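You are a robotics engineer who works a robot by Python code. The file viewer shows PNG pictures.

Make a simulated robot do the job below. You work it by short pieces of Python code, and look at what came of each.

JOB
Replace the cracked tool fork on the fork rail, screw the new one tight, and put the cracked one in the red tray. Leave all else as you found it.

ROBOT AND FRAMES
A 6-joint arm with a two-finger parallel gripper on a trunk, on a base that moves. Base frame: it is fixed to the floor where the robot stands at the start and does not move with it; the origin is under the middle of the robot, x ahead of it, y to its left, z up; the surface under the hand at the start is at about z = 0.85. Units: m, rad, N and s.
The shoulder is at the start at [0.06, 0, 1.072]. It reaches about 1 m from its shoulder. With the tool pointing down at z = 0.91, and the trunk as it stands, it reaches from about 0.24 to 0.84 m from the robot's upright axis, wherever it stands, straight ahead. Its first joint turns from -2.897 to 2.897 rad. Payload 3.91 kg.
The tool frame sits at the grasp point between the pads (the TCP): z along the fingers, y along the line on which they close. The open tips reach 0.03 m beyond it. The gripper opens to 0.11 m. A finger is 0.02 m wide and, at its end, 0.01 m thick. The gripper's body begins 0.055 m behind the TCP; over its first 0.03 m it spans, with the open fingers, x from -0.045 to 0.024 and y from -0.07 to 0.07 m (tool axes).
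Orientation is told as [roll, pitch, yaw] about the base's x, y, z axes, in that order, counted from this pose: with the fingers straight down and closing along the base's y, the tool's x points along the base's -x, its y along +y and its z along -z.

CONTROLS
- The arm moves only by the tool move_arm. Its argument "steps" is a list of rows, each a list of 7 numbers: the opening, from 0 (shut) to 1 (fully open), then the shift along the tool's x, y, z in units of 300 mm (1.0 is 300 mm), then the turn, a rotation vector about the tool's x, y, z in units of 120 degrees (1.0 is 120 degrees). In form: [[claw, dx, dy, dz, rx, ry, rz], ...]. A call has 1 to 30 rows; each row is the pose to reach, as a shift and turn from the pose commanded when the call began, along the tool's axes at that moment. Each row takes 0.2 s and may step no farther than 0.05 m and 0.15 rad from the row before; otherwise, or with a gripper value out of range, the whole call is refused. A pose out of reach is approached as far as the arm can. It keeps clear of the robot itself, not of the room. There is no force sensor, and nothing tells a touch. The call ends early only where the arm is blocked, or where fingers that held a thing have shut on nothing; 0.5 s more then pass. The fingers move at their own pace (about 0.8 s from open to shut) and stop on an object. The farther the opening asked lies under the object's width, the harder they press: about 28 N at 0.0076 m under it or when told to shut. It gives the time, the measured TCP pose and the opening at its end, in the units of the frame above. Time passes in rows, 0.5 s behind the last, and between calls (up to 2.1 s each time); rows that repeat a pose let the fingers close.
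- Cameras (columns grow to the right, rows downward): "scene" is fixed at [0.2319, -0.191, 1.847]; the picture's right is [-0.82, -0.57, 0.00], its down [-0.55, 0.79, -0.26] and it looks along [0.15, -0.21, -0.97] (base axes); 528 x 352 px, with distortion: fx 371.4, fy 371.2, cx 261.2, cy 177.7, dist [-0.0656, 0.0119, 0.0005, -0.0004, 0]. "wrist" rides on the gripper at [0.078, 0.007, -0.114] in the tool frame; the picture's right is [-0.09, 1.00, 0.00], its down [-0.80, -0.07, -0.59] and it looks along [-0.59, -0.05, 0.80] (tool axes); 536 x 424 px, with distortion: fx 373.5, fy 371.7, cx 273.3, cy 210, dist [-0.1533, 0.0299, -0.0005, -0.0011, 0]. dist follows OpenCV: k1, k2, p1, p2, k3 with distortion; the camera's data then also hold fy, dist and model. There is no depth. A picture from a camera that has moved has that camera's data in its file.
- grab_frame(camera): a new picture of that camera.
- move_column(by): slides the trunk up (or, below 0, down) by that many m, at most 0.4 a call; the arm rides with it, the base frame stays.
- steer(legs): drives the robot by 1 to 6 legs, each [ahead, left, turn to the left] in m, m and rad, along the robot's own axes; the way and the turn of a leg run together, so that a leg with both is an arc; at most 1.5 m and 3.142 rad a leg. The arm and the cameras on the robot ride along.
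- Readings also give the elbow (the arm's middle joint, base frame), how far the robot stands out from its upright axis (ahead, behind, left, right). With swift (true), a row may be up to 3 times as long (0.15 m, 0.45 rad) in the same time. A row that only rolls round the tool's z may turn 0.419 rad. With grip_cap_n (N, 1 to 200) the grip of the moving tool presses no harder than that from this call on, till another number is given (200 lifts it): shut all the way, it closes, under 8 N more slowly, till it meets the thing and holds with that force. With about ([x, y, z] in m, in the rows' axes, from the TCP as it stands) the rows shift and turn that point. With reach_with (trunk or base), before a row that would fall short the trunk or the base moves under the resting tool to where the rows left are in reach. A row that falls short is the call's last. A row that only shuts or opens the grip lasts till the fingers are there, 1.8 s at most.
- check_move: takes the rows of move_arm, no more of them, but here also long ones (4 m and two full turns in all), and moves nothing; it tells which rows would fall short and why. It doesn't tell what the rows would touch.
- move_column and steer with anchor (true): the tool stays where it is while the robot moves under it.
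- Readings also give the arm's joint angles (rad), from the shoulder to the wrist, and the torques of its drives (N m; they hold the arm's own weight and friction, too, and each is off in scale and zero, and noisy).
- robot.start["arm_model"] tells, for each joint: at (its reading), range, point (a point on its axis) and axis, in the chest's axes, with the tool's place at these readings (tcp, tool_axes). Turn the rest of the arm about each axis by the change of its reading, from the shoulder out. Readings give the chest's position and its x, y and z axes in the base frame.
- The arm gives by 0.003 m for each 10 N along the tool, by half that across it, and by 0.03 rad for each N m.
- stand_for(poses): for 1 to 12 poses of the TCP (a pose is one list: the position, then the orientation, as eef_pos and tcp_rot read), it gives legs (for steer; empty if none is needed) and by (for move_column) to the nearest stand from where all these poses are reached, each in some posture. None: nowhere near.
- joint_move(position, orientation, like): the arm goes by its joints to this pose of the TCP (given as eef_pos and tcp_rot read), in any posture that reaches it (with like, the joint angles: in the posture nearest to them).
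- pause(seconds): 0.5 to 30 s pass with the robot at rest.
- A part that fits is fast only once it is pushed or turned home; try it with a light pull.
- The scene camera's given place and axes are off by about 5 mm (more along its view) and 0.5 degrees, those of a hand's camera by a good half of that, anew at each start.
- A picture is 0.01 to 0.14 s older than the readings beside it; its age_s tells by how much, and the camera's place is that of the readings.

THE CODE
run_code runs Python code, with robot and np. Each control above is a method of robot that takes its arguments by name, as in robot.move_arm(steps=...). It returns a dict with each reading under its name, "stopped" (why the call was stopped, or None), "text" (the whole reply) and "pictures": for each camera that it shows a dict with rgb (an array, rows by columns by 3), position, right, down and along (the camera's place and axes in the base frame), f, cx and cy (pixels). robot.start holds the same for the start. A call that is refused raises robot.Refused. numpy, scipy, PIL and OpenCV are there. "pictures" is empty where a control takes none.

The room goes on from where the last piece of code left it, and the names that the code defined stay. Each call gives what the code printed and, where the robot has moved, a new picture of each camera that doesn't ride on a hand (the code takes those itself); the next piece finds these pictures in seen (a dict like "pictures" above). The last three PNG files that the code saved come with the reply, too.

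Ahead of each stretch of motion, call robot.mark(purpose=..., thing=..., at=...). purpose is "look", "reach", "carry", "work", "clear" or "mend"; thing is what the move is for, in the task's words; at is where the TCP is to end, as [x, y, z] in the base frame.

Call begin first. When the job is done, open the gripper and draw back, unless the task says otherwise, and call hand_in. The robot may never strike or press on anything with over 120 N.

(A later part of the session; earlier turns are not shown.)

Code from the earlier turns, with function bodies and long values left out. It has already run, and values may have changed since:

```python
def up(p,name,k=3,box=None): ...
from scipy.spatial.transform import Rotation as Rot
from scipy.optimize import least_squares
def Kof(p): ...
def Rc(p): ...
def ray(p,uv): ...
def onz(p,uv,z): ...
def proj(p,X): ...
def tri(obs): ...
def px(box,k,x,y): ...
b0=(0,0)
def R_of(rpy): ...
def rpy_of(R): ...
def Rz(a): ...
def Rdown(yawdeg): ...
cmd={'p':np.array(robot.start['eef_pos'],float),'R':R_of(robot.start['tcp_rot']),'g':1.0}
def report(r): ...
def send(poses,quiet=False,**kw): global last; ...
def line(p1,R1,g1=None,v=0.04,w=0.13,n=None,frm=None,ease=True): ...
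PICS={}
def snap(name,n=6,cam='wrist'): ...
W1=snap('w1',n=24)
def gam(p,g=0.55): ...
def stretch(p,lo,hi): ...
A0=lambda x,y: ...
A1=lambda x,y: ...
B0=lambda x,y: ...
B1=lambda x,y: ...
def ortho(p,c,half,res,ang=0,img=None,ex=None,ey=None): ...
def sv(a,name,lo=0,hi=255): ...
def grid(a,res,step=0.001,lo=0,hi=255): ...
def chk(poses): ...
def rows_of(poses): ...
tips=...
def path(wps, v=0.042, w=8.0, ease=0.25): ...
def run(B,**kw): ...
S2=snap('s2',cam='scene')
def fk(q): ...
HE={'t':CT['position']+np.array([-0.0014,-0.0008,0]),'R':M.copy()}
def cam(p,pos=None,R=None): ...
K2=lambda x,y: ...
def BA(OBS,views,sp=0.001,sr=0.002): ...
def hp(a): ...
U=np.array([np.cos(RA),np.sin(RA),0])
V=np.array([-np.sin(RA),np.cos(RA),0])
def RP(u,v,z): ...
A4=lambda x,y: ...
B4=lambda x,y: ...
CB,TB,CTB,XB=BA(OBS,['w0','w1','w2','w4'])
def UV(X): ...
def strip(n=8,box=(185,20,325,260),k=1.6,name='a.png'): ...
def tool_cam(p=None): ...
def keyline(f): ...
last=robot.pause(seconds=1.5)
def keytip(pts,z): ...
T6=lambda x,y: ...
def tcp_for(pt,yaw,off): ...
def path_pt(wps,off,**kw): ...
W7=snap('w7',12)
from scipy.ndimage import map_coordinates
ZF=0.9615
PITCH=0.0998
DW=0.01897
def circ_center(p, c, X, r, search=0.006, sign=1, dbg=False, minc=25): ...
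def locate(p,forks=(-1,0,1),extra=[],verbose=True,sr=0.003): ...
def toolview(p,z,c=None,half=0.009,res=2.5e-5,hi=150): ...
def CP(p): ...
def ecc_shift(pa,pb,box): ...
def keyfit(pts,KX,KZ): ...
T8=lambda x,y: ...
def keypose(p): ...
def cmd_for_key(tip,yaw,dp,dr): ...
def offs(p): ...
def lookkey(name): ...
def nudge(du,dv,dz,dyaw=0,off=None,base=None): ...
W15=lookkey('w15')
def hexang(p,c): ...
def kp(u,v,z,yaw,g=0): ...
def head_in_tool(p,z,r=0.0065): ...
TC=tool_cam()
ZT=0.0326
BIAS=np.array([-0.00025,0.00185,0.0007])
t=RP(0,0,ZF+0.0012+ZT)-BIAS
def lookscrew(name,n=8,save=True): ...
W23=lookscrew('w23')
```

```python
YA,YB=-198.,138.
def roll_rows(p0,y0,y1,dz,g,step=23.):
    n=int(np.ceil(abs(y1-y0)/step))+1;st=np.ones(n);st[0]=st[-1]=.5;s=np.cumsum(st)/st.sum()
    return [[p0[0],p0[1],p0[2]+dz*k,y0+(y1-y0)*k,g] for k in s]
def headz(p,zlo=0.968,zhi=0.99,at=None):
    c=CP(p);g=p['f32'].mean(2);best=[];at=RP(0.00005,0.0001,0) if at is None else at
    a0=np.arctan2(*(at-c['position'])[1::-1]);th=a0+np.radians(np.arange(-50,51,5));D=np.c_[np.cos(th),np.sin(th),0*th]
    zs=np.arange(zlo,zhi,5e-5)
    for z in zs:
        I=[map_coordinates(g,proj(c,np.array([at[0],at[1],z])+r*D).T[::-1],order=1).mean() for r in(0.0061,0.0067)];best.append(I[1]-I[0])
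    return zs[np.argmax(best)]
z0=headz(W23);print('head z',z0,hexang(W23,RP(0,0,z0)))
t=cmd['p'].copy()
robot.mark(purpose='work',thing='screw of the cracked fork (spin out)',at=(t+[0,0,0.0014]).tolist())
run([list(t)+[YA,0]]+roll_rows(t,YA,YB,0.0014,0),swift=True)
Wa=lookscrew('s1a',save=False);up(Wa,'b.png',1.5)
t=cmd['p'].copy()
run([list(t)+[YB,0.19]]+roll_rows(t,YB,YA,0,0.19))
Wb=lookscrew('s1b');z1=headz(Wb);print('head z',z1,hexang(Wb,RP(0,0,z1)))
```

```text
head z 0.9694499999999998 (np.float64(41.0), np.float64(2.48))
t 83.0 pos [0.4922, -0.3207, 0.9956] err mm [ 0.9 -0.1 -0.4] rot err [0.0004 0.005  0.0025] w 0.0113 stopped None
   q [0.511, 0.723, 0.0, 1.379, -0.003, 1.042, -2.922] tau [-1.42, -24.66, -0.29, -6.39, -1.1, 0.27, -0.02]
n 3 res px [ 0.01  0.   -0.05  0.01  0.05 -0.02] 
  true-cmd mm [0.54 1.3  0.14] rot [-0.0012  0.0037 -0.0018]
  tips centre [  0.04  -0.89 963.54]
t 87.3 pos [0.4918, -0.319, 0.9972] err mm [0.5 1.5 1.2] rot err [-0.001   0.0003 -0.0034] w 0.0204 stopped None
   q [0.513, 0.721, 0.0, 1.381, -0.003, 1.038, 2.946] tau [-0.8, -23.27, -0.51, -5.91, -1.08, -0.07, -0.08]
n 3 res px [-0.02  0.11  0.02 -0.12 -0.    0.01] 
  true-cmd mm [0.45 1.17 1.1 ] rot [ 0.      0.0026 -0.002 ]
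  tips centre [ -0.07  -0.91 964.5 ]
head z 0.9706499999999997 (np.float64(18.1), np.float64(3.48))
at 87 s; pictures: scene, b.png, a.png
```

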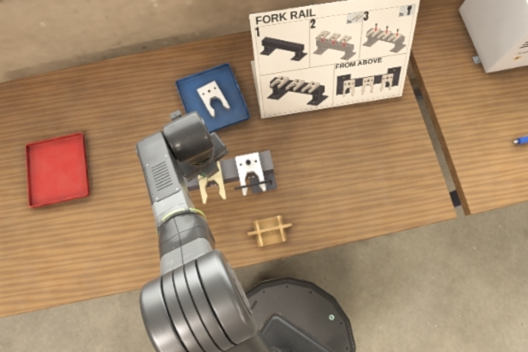

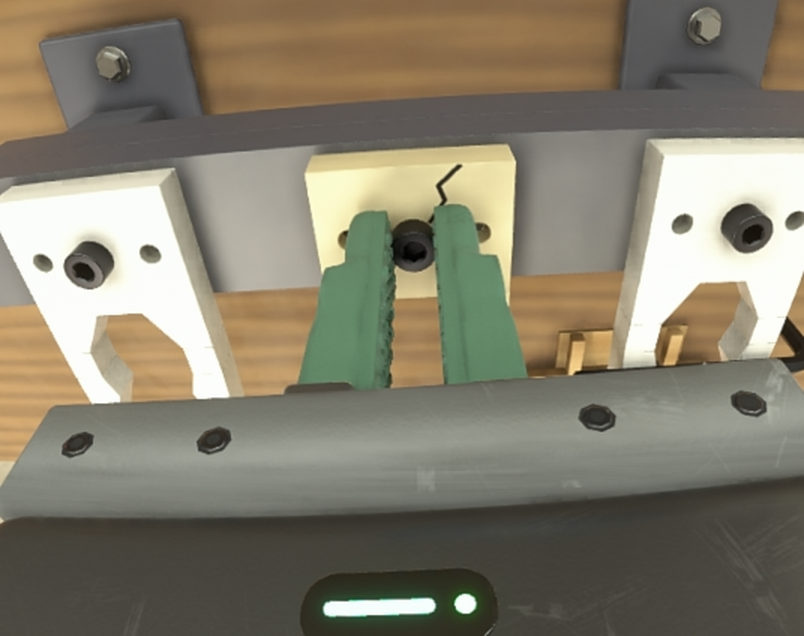

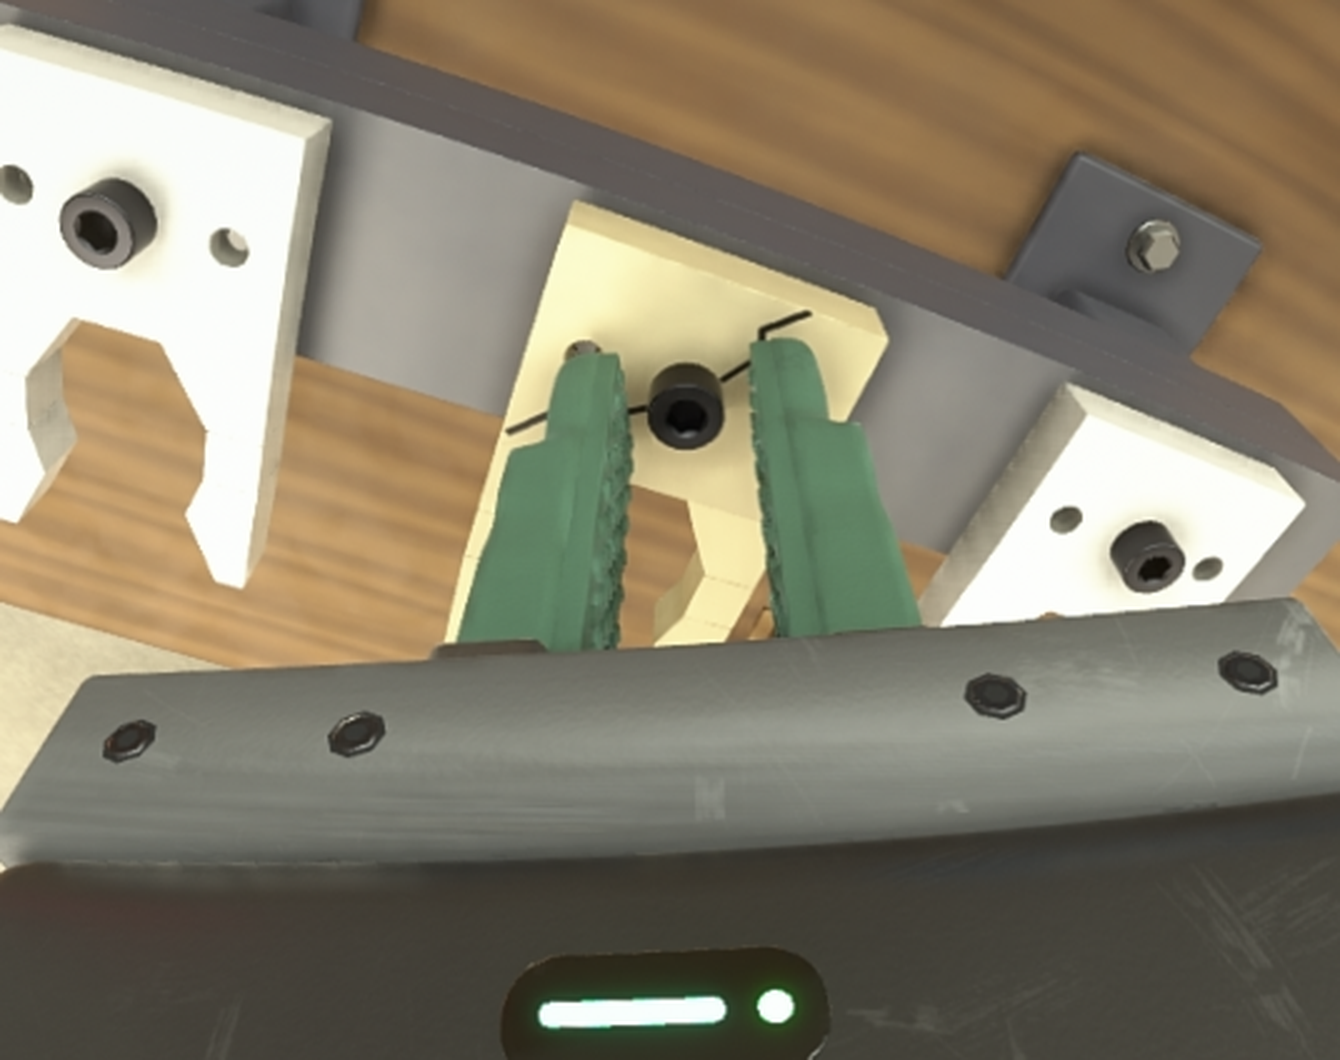

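```python
XY=cmd['p']+0.0007*V+0.0001*U
zh=z1;NS=1
def stroke_out():
    global zh,NS,Wa,Wb
    NS+=1;t=cmd['p'].copy()
    robot.mark(purpose='work',thing='screw of the cracked fork (spin out)',at=(t+[0,0,0.0025]).tolist())
    r=run([list(t)+[YA,0]]+roll_rows(t,YA,YB,0.0025,0),swift=True)
    Wa=snap('s%da'%NS,6);locate(Wa,verbose=False);za=headz(Wa);print('stroke',NS,'head z',round(za,5),'rise',round((za-zh)*1e3,2),'tips',UV(Wa['pos']+Wa['R']@[0,0,ZT]).round(2),'dz',round((Wa['pos']-Wa['cp'])[2]*1e3,2))
    if r['stopped'] or za-zh>0.0017 or za-zh<0.0007: zh=za;return False
    zh=za;t=cmd['p'].copy();zt=max(zh-0.0083,ZF+0.001)+ZT-0.0009
    B=np.array(roll_rows(t,YB,YA,zt-t[2],0.19));k=np.linspace(0,1,len(B))[:,None];B[:,:2]=t[:2]+(XY[:2]-t[:2])*k
    run([list(t)+[YB,0.19]]+B.tolist(),swift=True,quiet=True)
    return True
for i in range(3):
    if not stroke_out(): break
up(Wa,'a.png',2.5)
```

```text
t 91.5 pos [0.4923, -0.3193, 0.9984] err mm [ 1.   1.3 -0.1] rot err [0.0011 0.0057 0.0065] w 0.012 stopped None
   q [0.513, 0.721, 0.0, 1.375, -0.002, 1.049, -2.925] tau [-1.04, -25.13, -0.09, -8.27, -1.1, -0.54, -0.05]
stroke 2 head z 0.97175 rise 1.1 tips [  0.05  -0.36 965.55] dz -0.35
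t 99.9 pos [0.4934, -0.3194, 0.9957] err mm [ 2.5  0.6 -1.9] rot err [-0.0007  0.0007  0.0014] w 0.0116 stopped None
   q [0.511, 0.719, 0.0, 1.382, -0.002, 1.038, -2.922] tau [-0.63, -24.54, -0.51, -7.43, -1.06, 0.47, -0.01]
stroke 3 head z 0.973 rise 1.25 tips [  0.08  -0.18 964.39] dz -0.66
t 108.4 pos [0.4923, -0.3181, 0.9972] err mm [ 1.4  1.9 -1.7] rot err [0.004  0.0045 0.0034] w 0.0119 stopped None
   q [0.513, 0.721, 0.0, 1.379, 0.002, 1.045, -2.927] tau [-0.56, -26.03, -0.5, -8.84, -1.61, -0.21, 0.04]
stroke 4 head z 0.9742 rise 1.2 tips [  0.17   0.02 964.75] dz -1.55
at 113 s; pictures: scene, a.png
```

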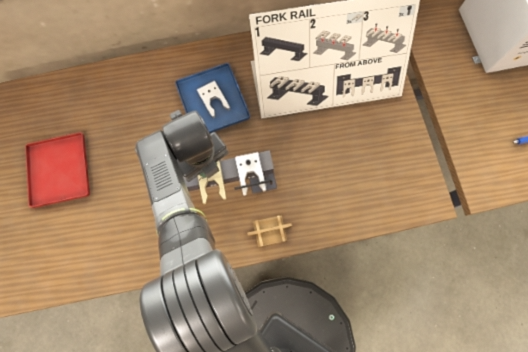

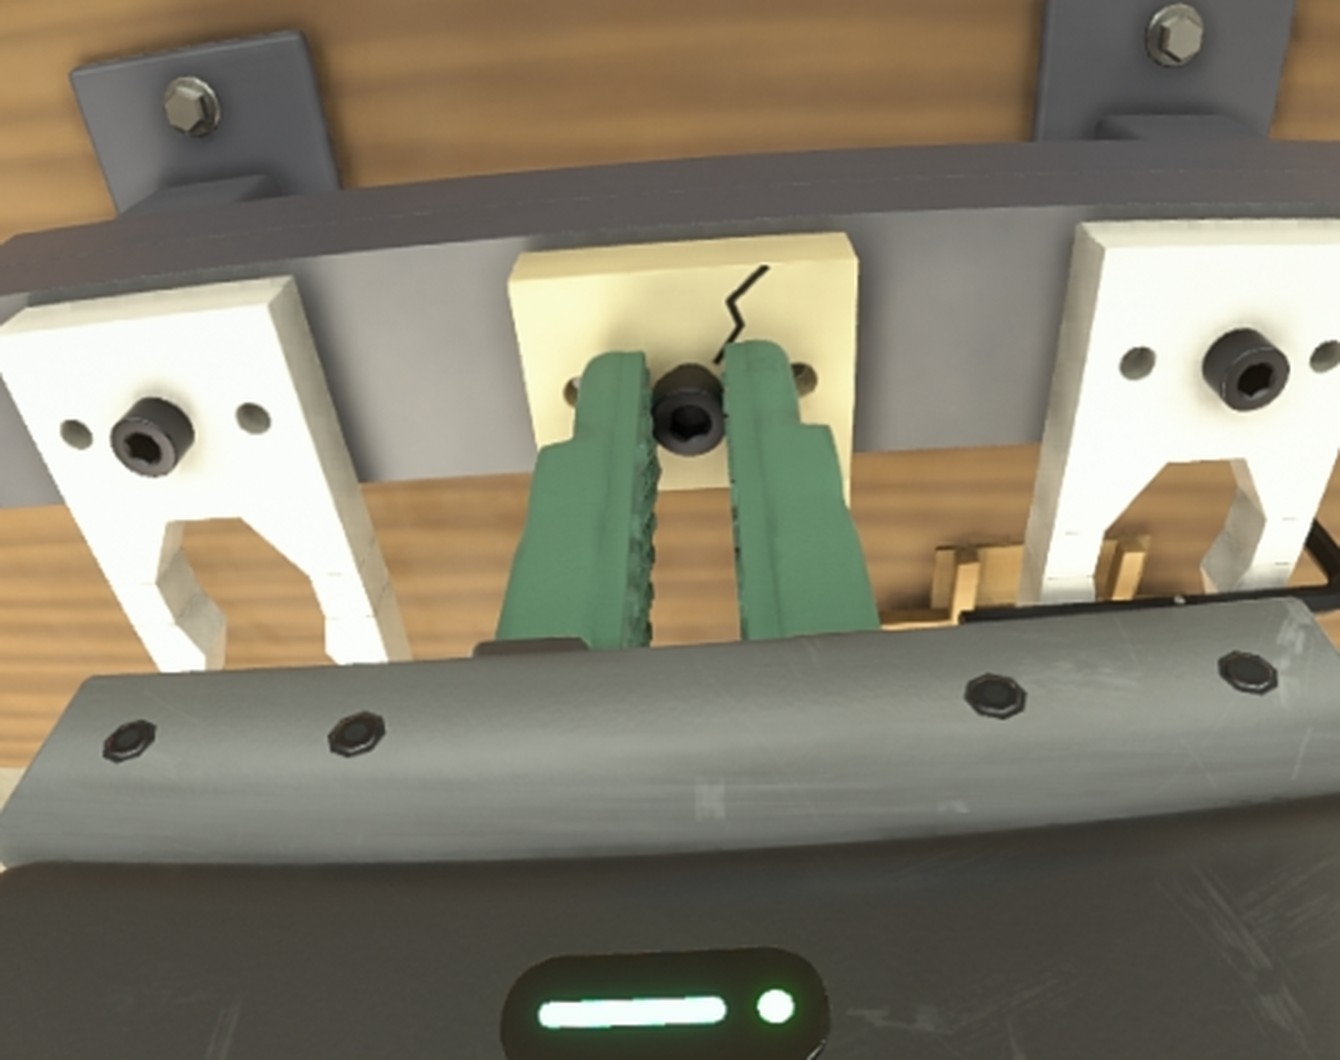

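```python
for i in range(4):
    if not stroke_out(): break
up(Wa,'a.png',2.5)
```

```text
t 116.9 pos [0.4929, -0.3192, 0.9996] err mm [ 2.   0.8 -0.5] rot err [ 0.0015 -0.0013  0.0064] w 0.0118 stopped None
   q [0.515, 0.716, 0.0, 1.381, 0.002, 1.042, -2.929] tau [0.67, -24.83, -0.31, -6.38, -1.51, 0.61, 0.04]
stroke 5 head z 0.9753 rise 1.1 tips [  0.14  -0.34 966.57] dz -0.93
t 125.4 pos [0.4919, -0.3188, 1.0022] err mm [1.  1.2 1. ] rot err [0.0013 0.0029 0.0044] w 0.0116 stopped None
   q [0.513, 0.714, 0.0, 1.375, 0.0, 1.056, -2.927] tau [-1.04, -22.3, -0.21, -6.44, -1.17, 0.11, -0.05]
stroke 6 head z 0.9799 rise 4.6 tips [  0.02   0.57 969.35] dz 0.75
at 125 s; pictures: scene, a.png
```

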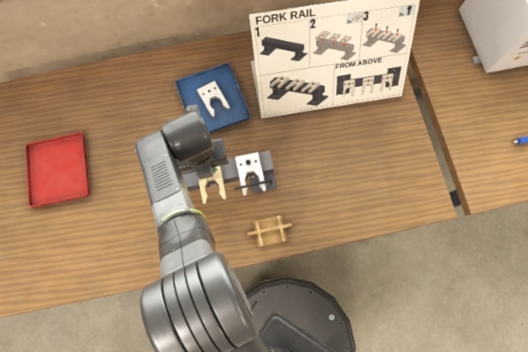

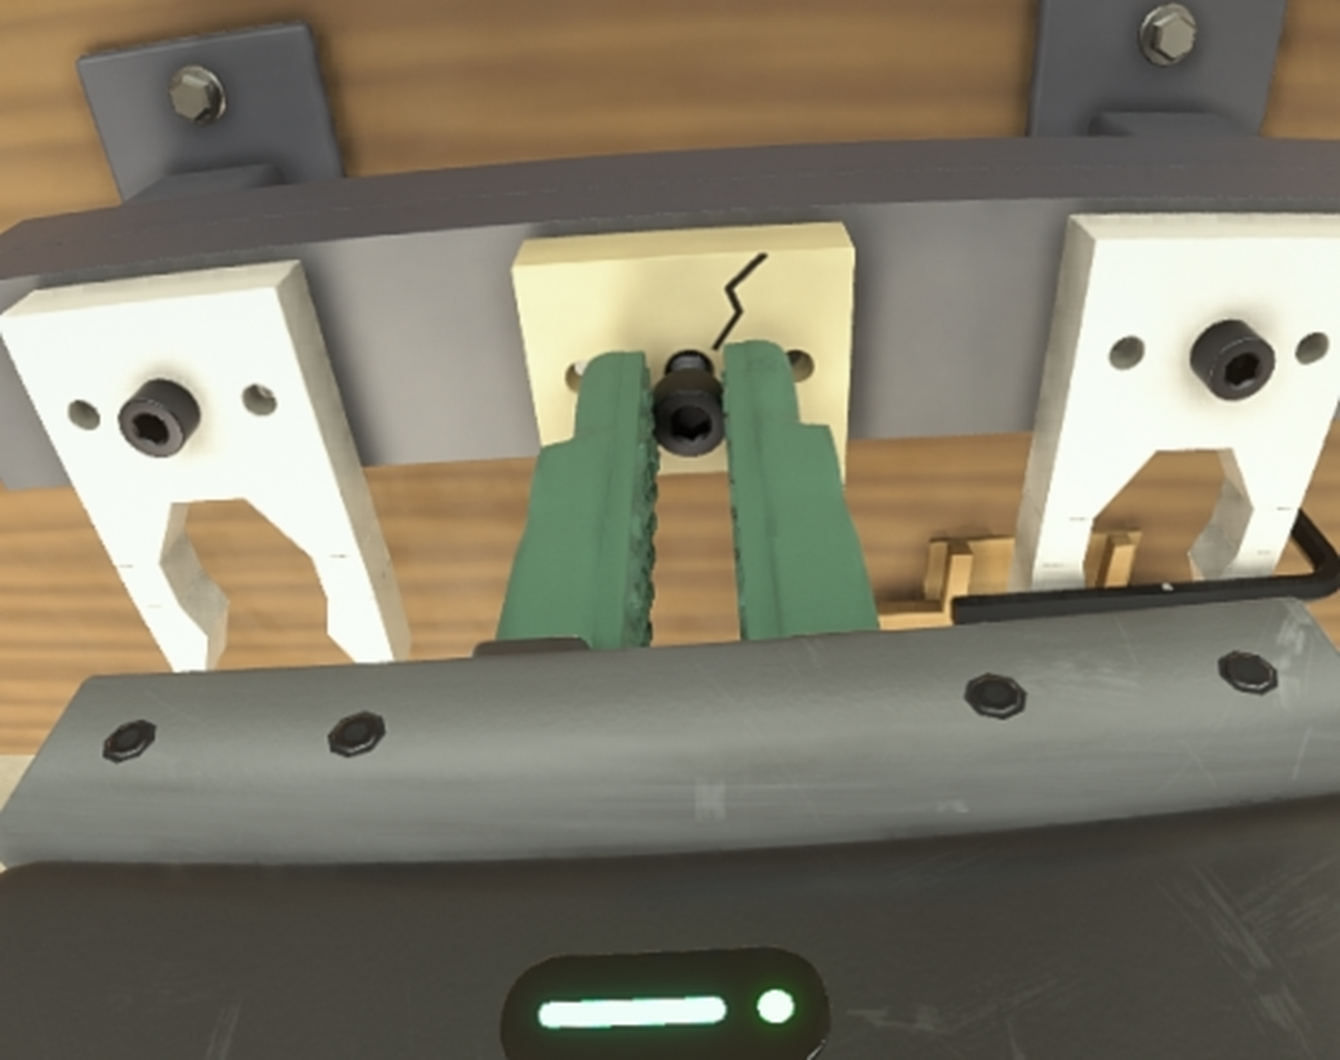

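```python
for n in('w1','w7','w13','w14','w15'): locate(PICS[n],verbose=False)
# refine the scene camera on the rail
sob=[(RP(-PITCH,0,0.9692),px(b0,3,744,487)),(RP(0,0,0.9692),px((135,140),8,588,245)),(RP(PITCH,0,0.9692),px((135,140),8,270,313)),(XB['ktip'],px((240,130),8,792,177)),((XB['wd1']+XB['wd2'])/2,px(b0,3,743,701))]
def scam(x):
    c=dict(S2);c['position']=S2['position']+x[:3];c['right'],c['down'],c['along']=(Rot.from_rotvec(x[3:]).as_matrix()@Rc(S2)).T;return c
s=least_squares(lambda x:np.concatenate([(proj(scam(x),X)[0]-uv)/0.3 for X,uv in sob]+[x[:3]/0.006,x[3:]/0.009]),np.zeros(6),x_scale=1e-3);SX=s.x;SCAM=scam(SX);print(s.x,s.fun.round(1))
c=[0.655,-0.515,0.866]
sv(np.hstack([grid(ortho(CP(W15),c,0.07,2e-4),2e-4,0.01),grid(ortho(CP(W1),c,0.07,2e-4),2e-4,0.01)]),'a.png')
sv(grid(ortho(SCAM,[0.62,-0.38,0.86],0.42,7e-4),7e-4,0.05),'b.png')
print('board',UV(onz(SCAM,px(b0,3,785,354),0.849)),UV(tri([(SCAM,px(b0,3,785,354)),(CP(W7),px(b0,2.5,308,531))])[0]))
o,d=ray(SCAM,px(b0,3,748,44));print([UV(o+d*(z-o[2])/d[2]).round() for z in(1.05,1.1,1.15)])
```

```text
[ 0.0012 -0.0018  0.0002  0.0119 -0.0074 -0.0068] [ 0.4 -0.4  0.3 -0.1  0.2 -0.5 -0.6 -0.2 -0.3  1.2  0.2 -0.3  0.   1.3 -0.8 -0.8]
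board [-167.1246 -160.8244  849.    ] [-167.4449 -158.2488  851.4609]
[array([-180., -360., 1050.]), array([-175., -320., 1100.]), array([-169., -280., 1150.])]
at 125 s; pictures: a.png, b.png
```

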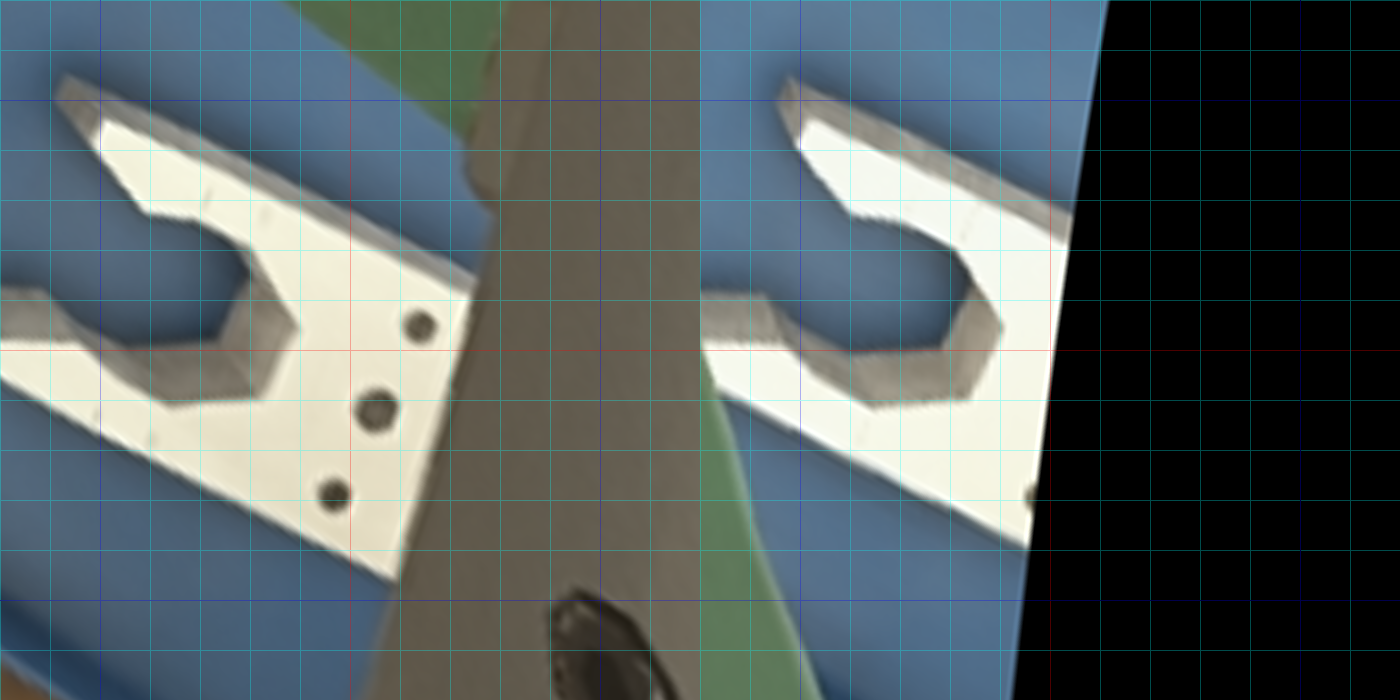

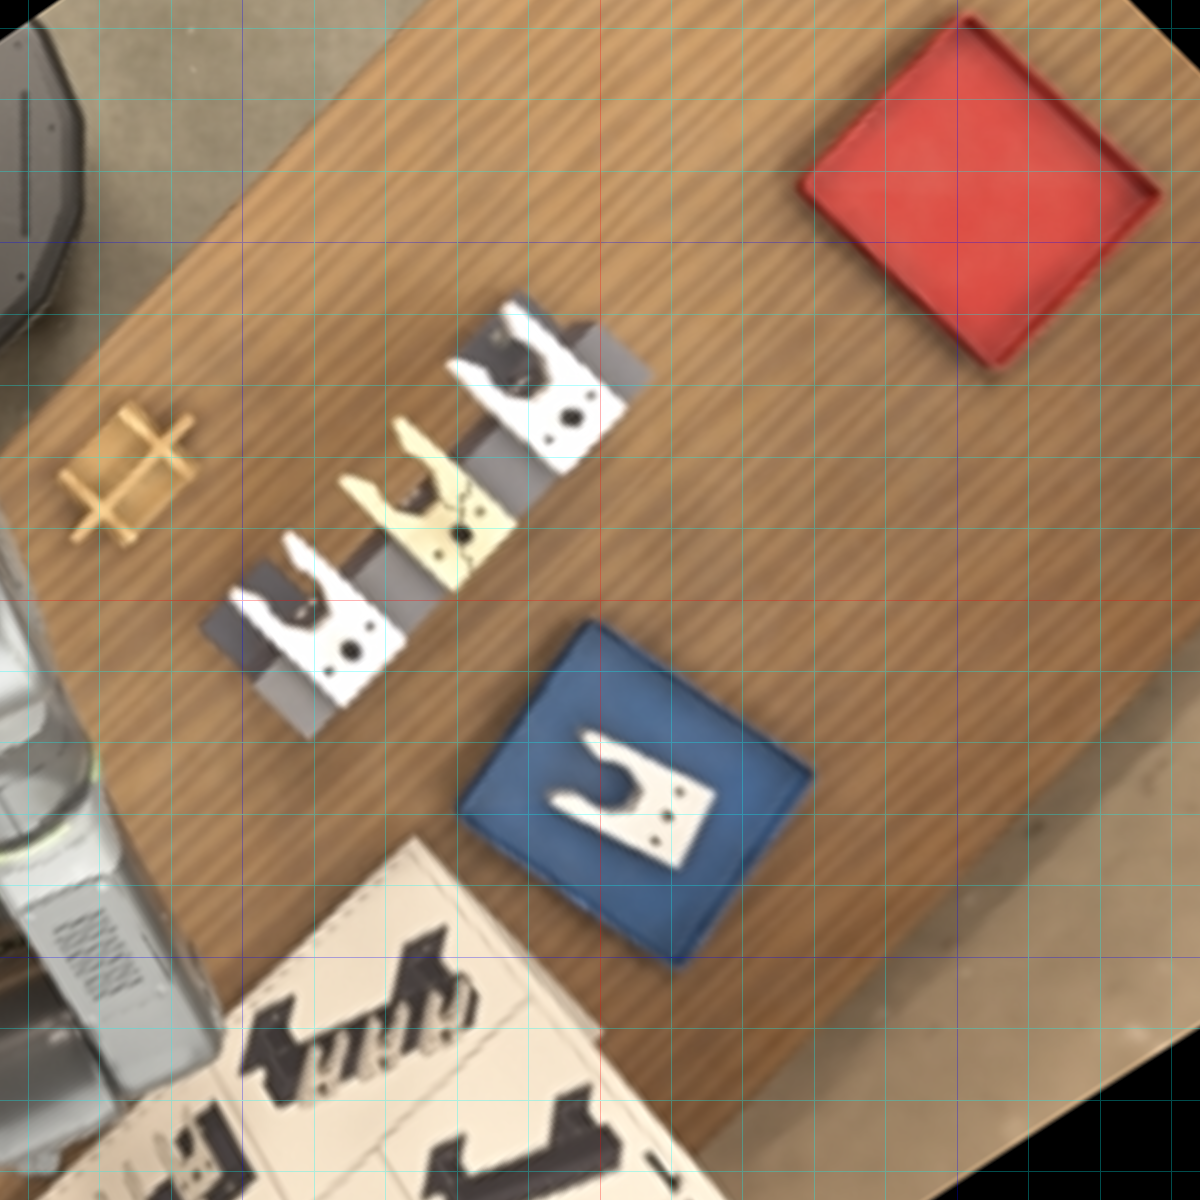

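```python
NF=np.array([0.6604,-0.5272,0.866])
robot.mark(purpose='carry',thing='screw',at=[0.6604,-0.5272,0.904])
t=cmd['p'].copy()
run([list(t+[0,0,dz])+[YB,0] for dz in(0.004,0.012,0.024,0.034)])
W24=lookscrew('w24');up(gam(W24,0.6),'b.png',12,(245,105,305,190))
chk([(cmd['p']+[0.08,-0.1,0],Rdown(55),0),(NF+[0,0,0.07],Rdown(-27),0),(NF+[0,0,0.02],Rdown(-27),0)])
print(robot.stand_for(poses=[list(NF+[0,0,0.02])+[0,0,-0.47],list(NF+[0,0,0.08])+[0,0,-0.47],[0.885,-0.105,0.887,0,0,-0.76],[0.49,-0.32,0.99,0,0,-0.76]]))
print('edge',[UV(onz(SCAM,px(b0,3,x,y),0.849)).round() for x,y in((400,868),(1000,737))],UV([0,0,0]))
```

```text
t 126.6 pos [0.492, -0.319, 1.0345] err mm [ 1.1  1.  -0.7] rot err [0.0012 0.0043 0.0004] w 0.0116 stopped None
   q [0.513, 0.668, 0.0, 1.342, 0.0, 1.133, -2.923] tau [-0.9, -22.02, -0.27, -7.11, -1.02, 0.16, -0.05]
n 6 res px [-0.04  0.04  0.18 -0.05 -0.07 -0.04 -0.13  0.12  0.17 -0.02 -0.02 -0.02] 
  true-cmd mm [-0.13  1.78  0.09] rot [-0.0021  0.0046  0.0033]
  tips centre [  -0.02    0.63 1002.69]
would fall short: row 2, 3 (row 2: joint 3 at its end (1 is at the shoulder); short by 0.012 m and 0.087 rad; no clear posture reaches the last pose from here; it does with the base 0.1 m ahead and 0.0 to the left; it does with the tool turned by [-0.244, -0.471, 0.0] rad about the base axes; with reach_with the robot looks for a place from which the rows are in reach)
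{'stopped': None, 'text': 'legs: [[0.225, -0.15, 0.0]]\nby: -0.2', 'legs': [[0.225, -0.15, 0.0]], 'by': -0.2, 'pictures': {}}
edge [array([262., 239., 849.]), array([-276.,  238.,  849.])] [-107.3764  575.5165    0.    ]
at 127 s; pictures: scene, a.png, b.png
```

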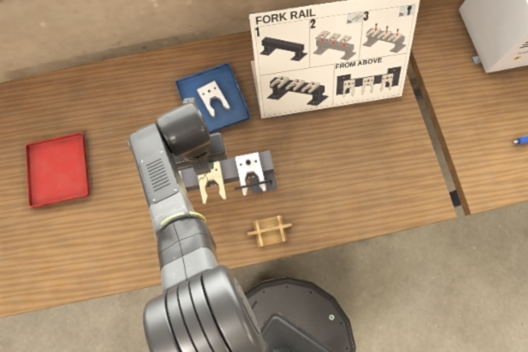

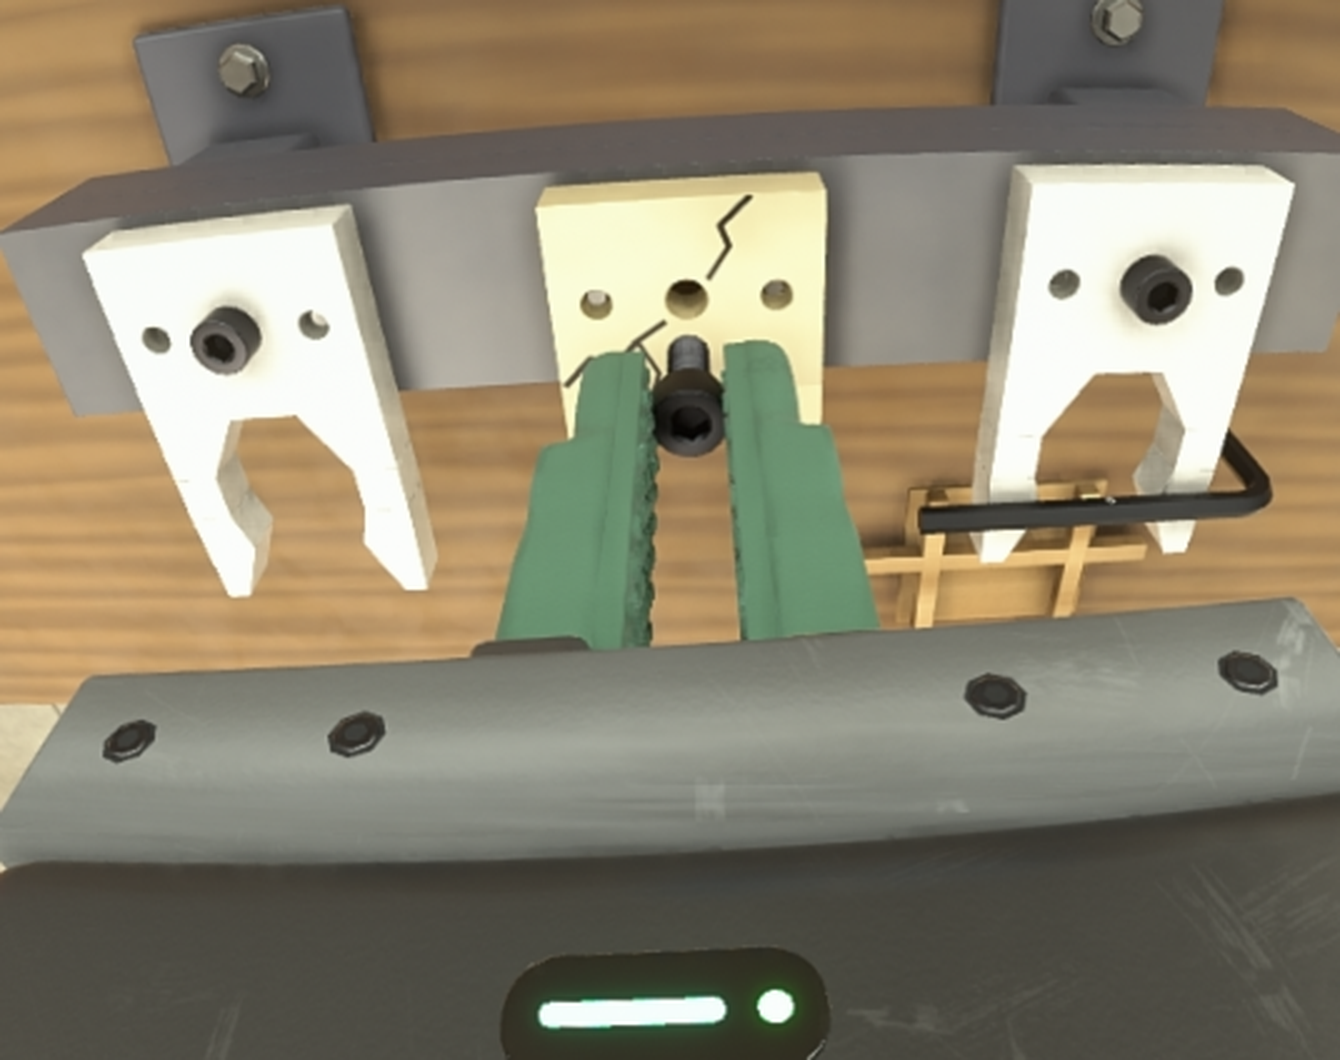

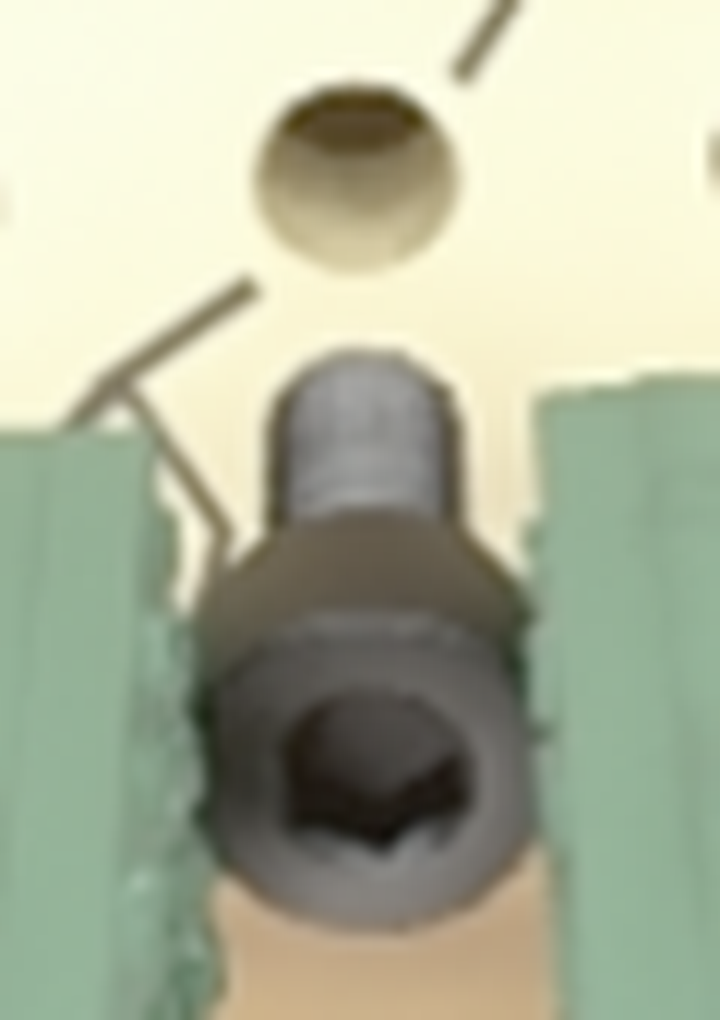

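```python
r=robot.steer(legs=[[0.065,0,0]]);last=r;print(r['text'])
cmd['p']=np.array(r['eef_pos'])-[0.0013,0.001,0];cmd['p'][2]=W24['cp'][2]
W25=lookscrew('w25')
```

```text
t: 127.9
eef_pos: [0.5557, -0.3203, 1.0352]
tcp_rot: [0.002, -0.004, 2.409]
width: 0.0116
joint angles: [0.513, 0.67, 0.0, 1.34, 0.0, 1.133, -2.923]
joint torques: [-0.95, -22.64, -0.1, -6.99, -1.08, 0.07, -0.06]
elbow: [0.3222, -0.1149, 1.4391]
trunk travel left (down, up): [-0.487, 0.053]
robot x, y, heading: [0.0621, -0.0005, -0.0]
stands out: [0.58, 0.28, 0.28, 0.402]
chest position: [0.0645, -0.001, 1.0721]
chest axes: [[1.0, 0.0001, -0.0014], [-0.0001, 1.0, 0.001], [0.0014, -0.001, 1.0]]
n 3 res px [ 0.1   0.04 -0.21 -0.04  0.05 -0.  ] 
  true-cmd mm [ 0.62  2.99 -0.44] rot [-0.0028  0.0045  0.0043]
  tips centre [  44.16  -46.02 1002.16]
at 128 s; pictures: scene, a.png
```

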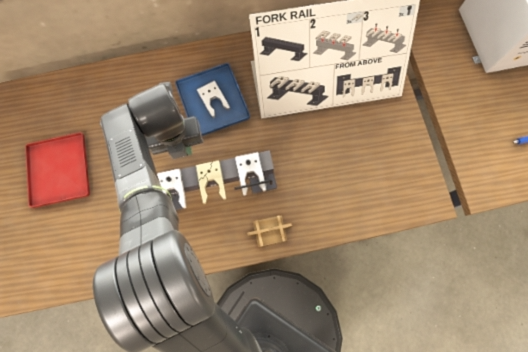

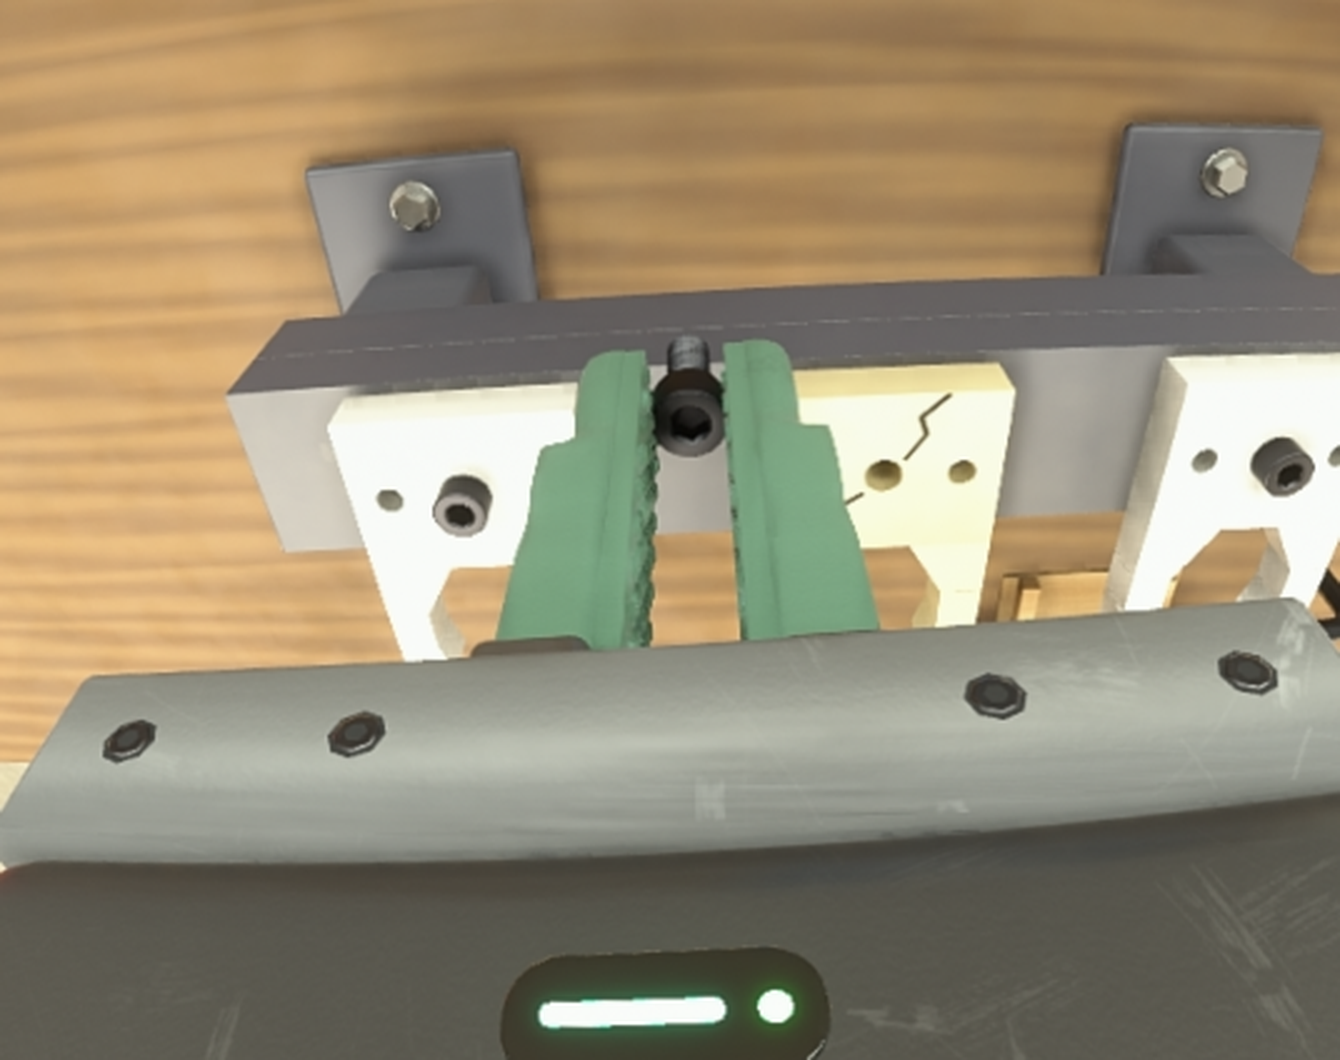

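```python
cmd['p'][:2]=(W24['cp']+W25['pos']-W24['pos'])[:2]
Q=lambda x,y:px((245,105),12,x,y)
for z in(0.023,0.0238,0.0245): print(z,onz(TC,Q(374,773),z)*1e3,(onz(TC,Q(364,345),z+0.0277)-[0.0036,0,0])*1e3)
ST=np.array([0.0,0.0002,0.0518])
hov=tcp_for(NF+[0,0,0.007],-27,ST)-BIAS
B=path([[0.60,-0.41,1.02,60,0],list(hov+[-0.004,0.006,0.022])+[-20,0],list(hov)+[-27,0]],w=14,v=0.035);print(len(B))
chk([(b[:3],Rdown(b[3]),0) for b in B]+[(hov-[0,0,0.045],Rdown(-27),0)])
robot.mark(purpose='carry',thing='screw',at=(hov-[0,0,0.021]).tolist())
run(B,swift=True)
W26=snap('w26',10);up(W26,'a.png',2.5);up(gam(W26,0.6),'b.png',12,(245,105,305,190))
```

```text
0.023 [-0.0569  0.4022 23.    ] [-0.3253  0.4382 50.7   ]
0.0238 [-0.5192  0.3667 23.8   ] [-0.6917  0.409  51.5   ]
0.0245 [-0.9237  0.3357 24.5   ] [-1.0122  0.3834 52.2   ]
13
every row is in reach
t 130.9 pos [0.6616, -0.5275, 0.9229] err mm [ 1.   1.7 -1.2] rot err [-0.0018  0.0031 -0.0018] w 0.0116 stopped None
   q [0.688, 1.297, 0.0, 0.431, -0.005, 1.41, -0.213] tau [0.01, -33.15, -0.75, -8.25, -1.24, 0.15, -0.08]
at 131 s; pictures: scene, a.png, b.png
```

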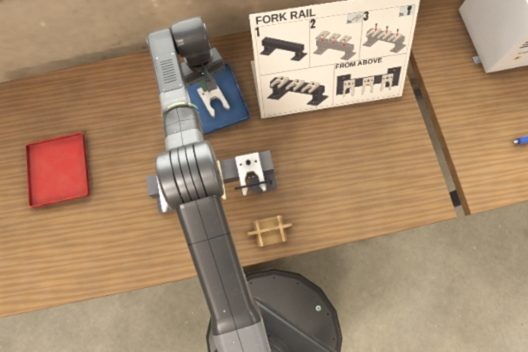

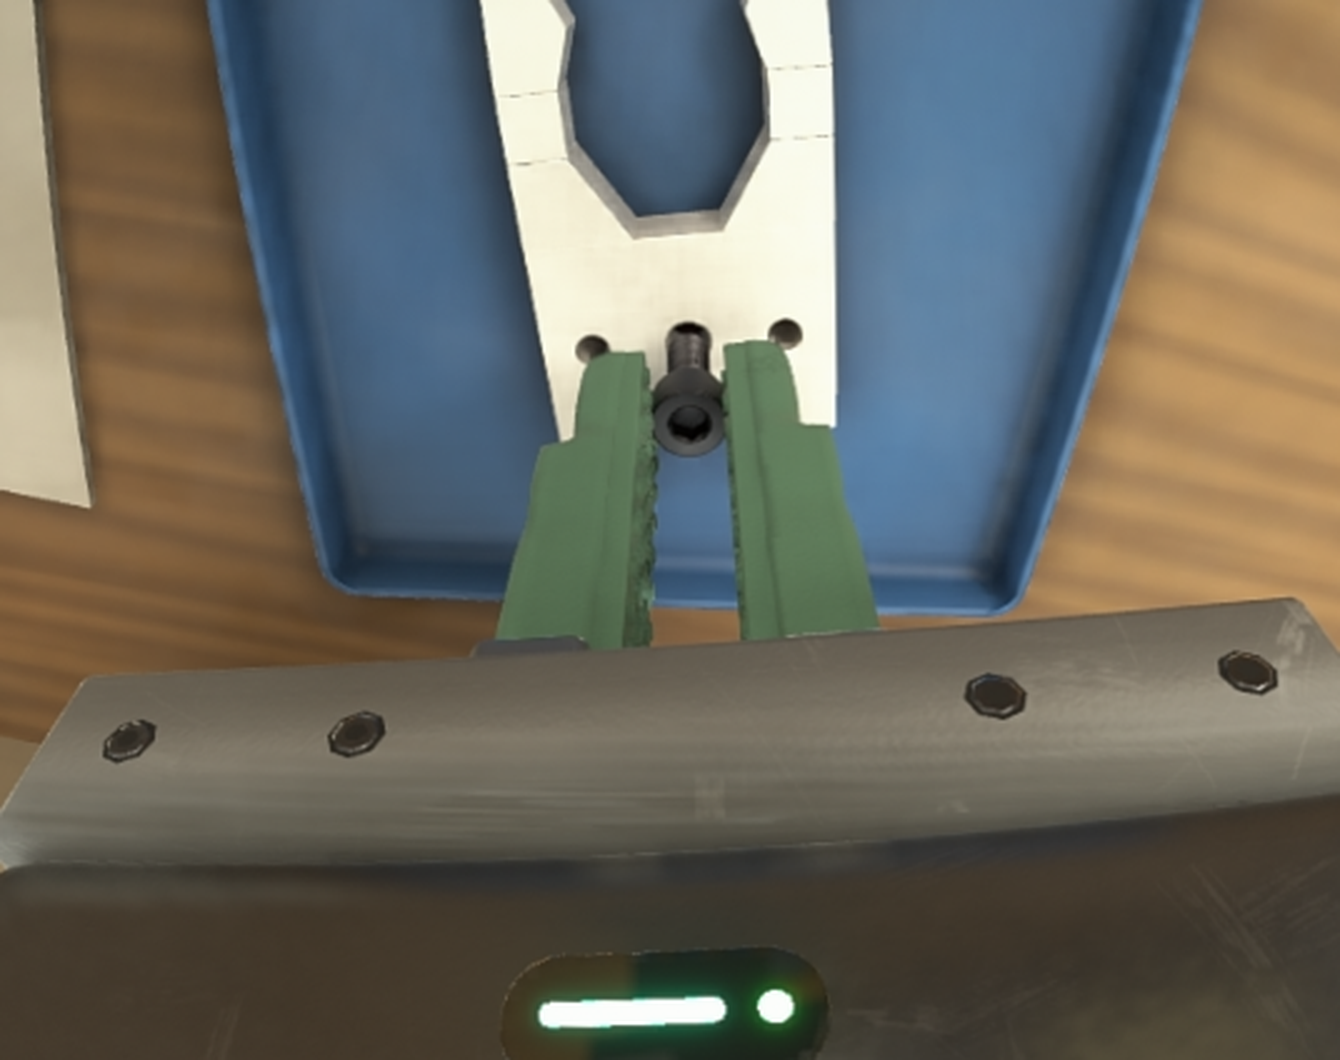

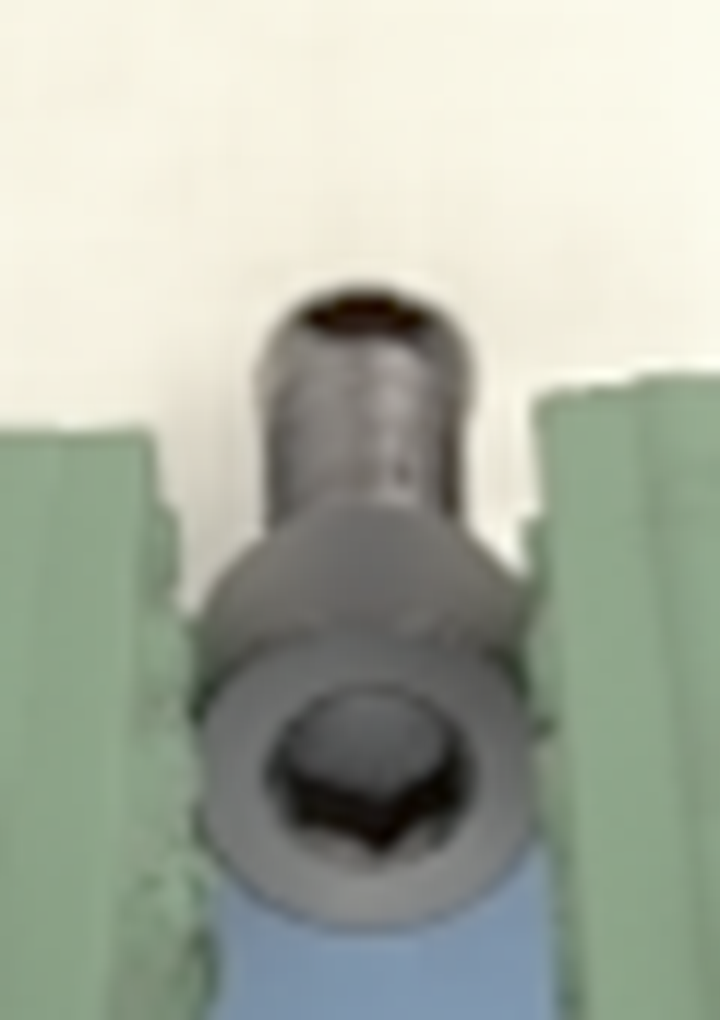

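```python
def edge_pts(p,c,A,Bp,n=14,rng=3.0,sign=0):
    # subpixel points on an image edge near the projected 3D segment A-B; sign=+1: brighter to the left-normal side
    g=p['f32'].mean(2);rgb=p['f32'];out=[]
    for s in np.linspace(0,1,n):
        X=A+(Bp-A)*s;uv,uv2=proj(c,[X,X+(Bp-A)*1e-2]);d=(uv2-uv)/np.linalg.norm(uv2-uv);nn=np.array([-d[1],d[0]])
        ts=np.arange(-rng,rng+.01,0.1);P_=uv+ts[:,None]*nn
        if P_.min()<1 or P_[:,0].max()>534 or P_[:,1].max()>275-uv[0]*0.068-4: continue
        col=rgb[P_[:,1].astype(int),P_[:,0].astype(int)]
        if ((col[:,1]>col[:,0]*1.15)&(col[:,1]>col[:,2]*1.1)).any(): continue
        I=map_coordinates(g,P_.T[::-1],order=3);G=np.gradient(I);G=np.abs(G) if sign==0 else np.clip(sign*G,0,None);k=G.argmax()
        if G[k]<0.8 or k<3 or k>len(ts)-4: continue
        w=np.where(np.abs(ts-ts[k])<1.0,G**2,0);out.append(uv+nn*(w*ts).sum()/w.sum())
    return out
for n in('w1','w4','w6','w7','w15','w17','w24'):
    p=PICS[n];locate(p,verbose=False);c=CP(p);o=[]
    for f in(-1,0,1):
        for s in(-1,1):
            e=edge_pts(p,c,RP(f*PITCH+s*0.029,-0.018,ZF),RP(f*PITCH+s*0.029,0.034,ZF),rng=1.8)
            if len(e)>5:o.append((f,s,round(float(np.median([abs(UV(onz(c,uv,ZF))[0]-f*PITCH*1e3) for uv in e])),2)))
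        e=edge_pts(p,c,RP(f*PITCH-0.025,-0.0217,ZF),RP(f*PITCH+0.025,-0.0217,ZF),rng=1.8)
        if len(e)>5:o.append((f,'b',round(float(np.median([UV(onz(c,uv,ZF))[1] for uv in e])),2)))
        e=edge_pts(p,c,RP(f*PITCH-0.006,0.022,ZF),RP(f*PITCH+0.006,0.022,ZF),rng=1.8)
        if len(e)>5:o.append((f,'s',round(float(np.median([UV(onz(c,uv,ZF))[1] for uv in e])),2)))
    print(n,o)
```

```text
w1 [(-1, -1, 29.09), (-1, 1, 29.03), (-1, 'b', -22.07), (-1, 's', 22.24), (0, -1, 28.93), (0, 'b', -21.93), (0, 's', 22.3)]
w4 [(-1, -1, 28.97), (-1, 1, 29.02), (-1, 'b', -22.0), (-1, 's', 22.05)]
w6 [(-1, -1, 28.98), (-1, 1, 28.98), (-1, 'b', -21.95), (-1, 's', 21.95)]
w7 [(-1, -1, 28.87), (-1, 1, 28.94), (-1, 'b', -21.95), (-1, 's', 22.3), (0, -1, 28.92), (0, 1, 28.96), (0, 'b', -21.83), (1, -1, 28.95), (1, 'b', -21.95)]
w15 [(-1, 'b', -21.9), (0, -1, 28.9), (0, 1, 28.98), (0, 'b', -21.89), (1, -1, 28.93), (1, 1, 29.05), (1, 'b', -21.93), (1, 's', 21.9)]
w17 [(0, -1, 28.9), (0, 1, 29.0), (0, 'b', -21.99), (0, 's', 22.62)]
w24 [(-1, -1, 28.93), (-1, 1, 29.11), (-1, 'b', -22.01), (-1, 's', 21.92), (0, -1, 29.04), (0, 1, 28.87), (0, 'b', -21.82), (0, 's', 21.68), (1, -1, 28.9), (1, 1, 28.94), (1, 'b', -21.93), (1, 's', 21.8)]
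at 131 s; pictures: none, as the robot has not moved
```

```python
HW=0.02897
FE=[((-HW,-0.019),(-HW,0.035),20),((HW,-0.019),(HW,0.035),20),((-0.025,-0.02194),(0.025,-0.02194),14),((-0.006,0.022),(0.006,0.022),4)]
def forkfit(p,X0,ang0,c=None,st=0.004,holes=(-1,1),verbose=True,rng0=4.0):
    # pose of a fork's top face (origin: middle hole) in the frame of camera c
    c=cam(p,p['cp']+BIAS,Rot.from_rotvec([0,0.0025,0]).as_matrix()@p['cR']) if c is None else c
    x=np.zeros(6)
    def mk(x): return np.array(X0)+x[:3],Rot.from_rotvec(x[3:]).as_matrix()@Rz(np.radians(ang0))
    for it,rng in enumerate((rng0,2.0,1.6)):
        t,R=mk(x);E=[];H=[]
        for a,b,n in FE:
            a=np.array([*a,0]);b=np.array([*b,0])
            for uv in edge_pts(p,c,t+R@a,t+R@b,n,rng): E.append((a,b,ray(c,uv)[1]))
        for s in holes:
            h=np.array([s*DW,0,0]);o=circ_center(p,c,t+R@h,0.0032 if s else 0.0044,0.003)
            if o and o[1]>0.6:H.append((h,o[0]))
        def res(x):
            t,R=mk(x);r=[]
            for a,b,d in E:
                nn=np.cross(t+R@a-c['position'],t+R@b-c['position']);r.append(d@nn/np.linalg.norm(nn)*373/0.3)
            for h,uv in H:r+=list((proj(c,t+R@h)[0]-uv)/0.12)
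            return np.r_[r,x[:3]/0.01,x[3:5]/st,x[5]/0.1]
        s_=least_squares(res,x,x_scale=1e-3,loss='soft_l1');x=s_.x
    t,R=mk(x)
    if verbose:print('fork',t,'ang',round(np.degrees(np.arctan2(R[1,0],R[0,0])),2),'tilt',x[3:5].round(4),'nE',len(E),'nH',len(H),'rms',np.median(np.abs(s_.fun)).round(2),s_.fun[len(E):-6].round(1))
    return t,R
ST=np.array([-0.0006,0.0004,0.0513])
RS=Rot.from_rotvec([0,0.0025,0]).as_matrix()
tf,Rf=forkfit(W26,NF,63)
tip=W26['cp']+BIAS+RS@W26['cR']@ST;print('tip-hole in fork axes',Rf.T@(tip-tf)*1e3)
print('check on rail',UV(W24['pos']+W24['R']@ST),UV(PICS['s6a']['pos']+PICS['s6a']['R']@ST))
```

```text
fork [ 0.6617 -0.5281  0.8671] ang 63.19 tilt [ 0.0005 -0.0005] nE 47 nH 2 rms 0.26 [ 1.1  0.2 -0.1  0.4]
tip-hole in fork axes [0.3685 1.1066 6.4357]
check on rail [ -0.5256   1.2514 983.9922] [ -0.4169   1.1934 950.6517]
at 131 s; pictures: none, as the robot has not moved
```

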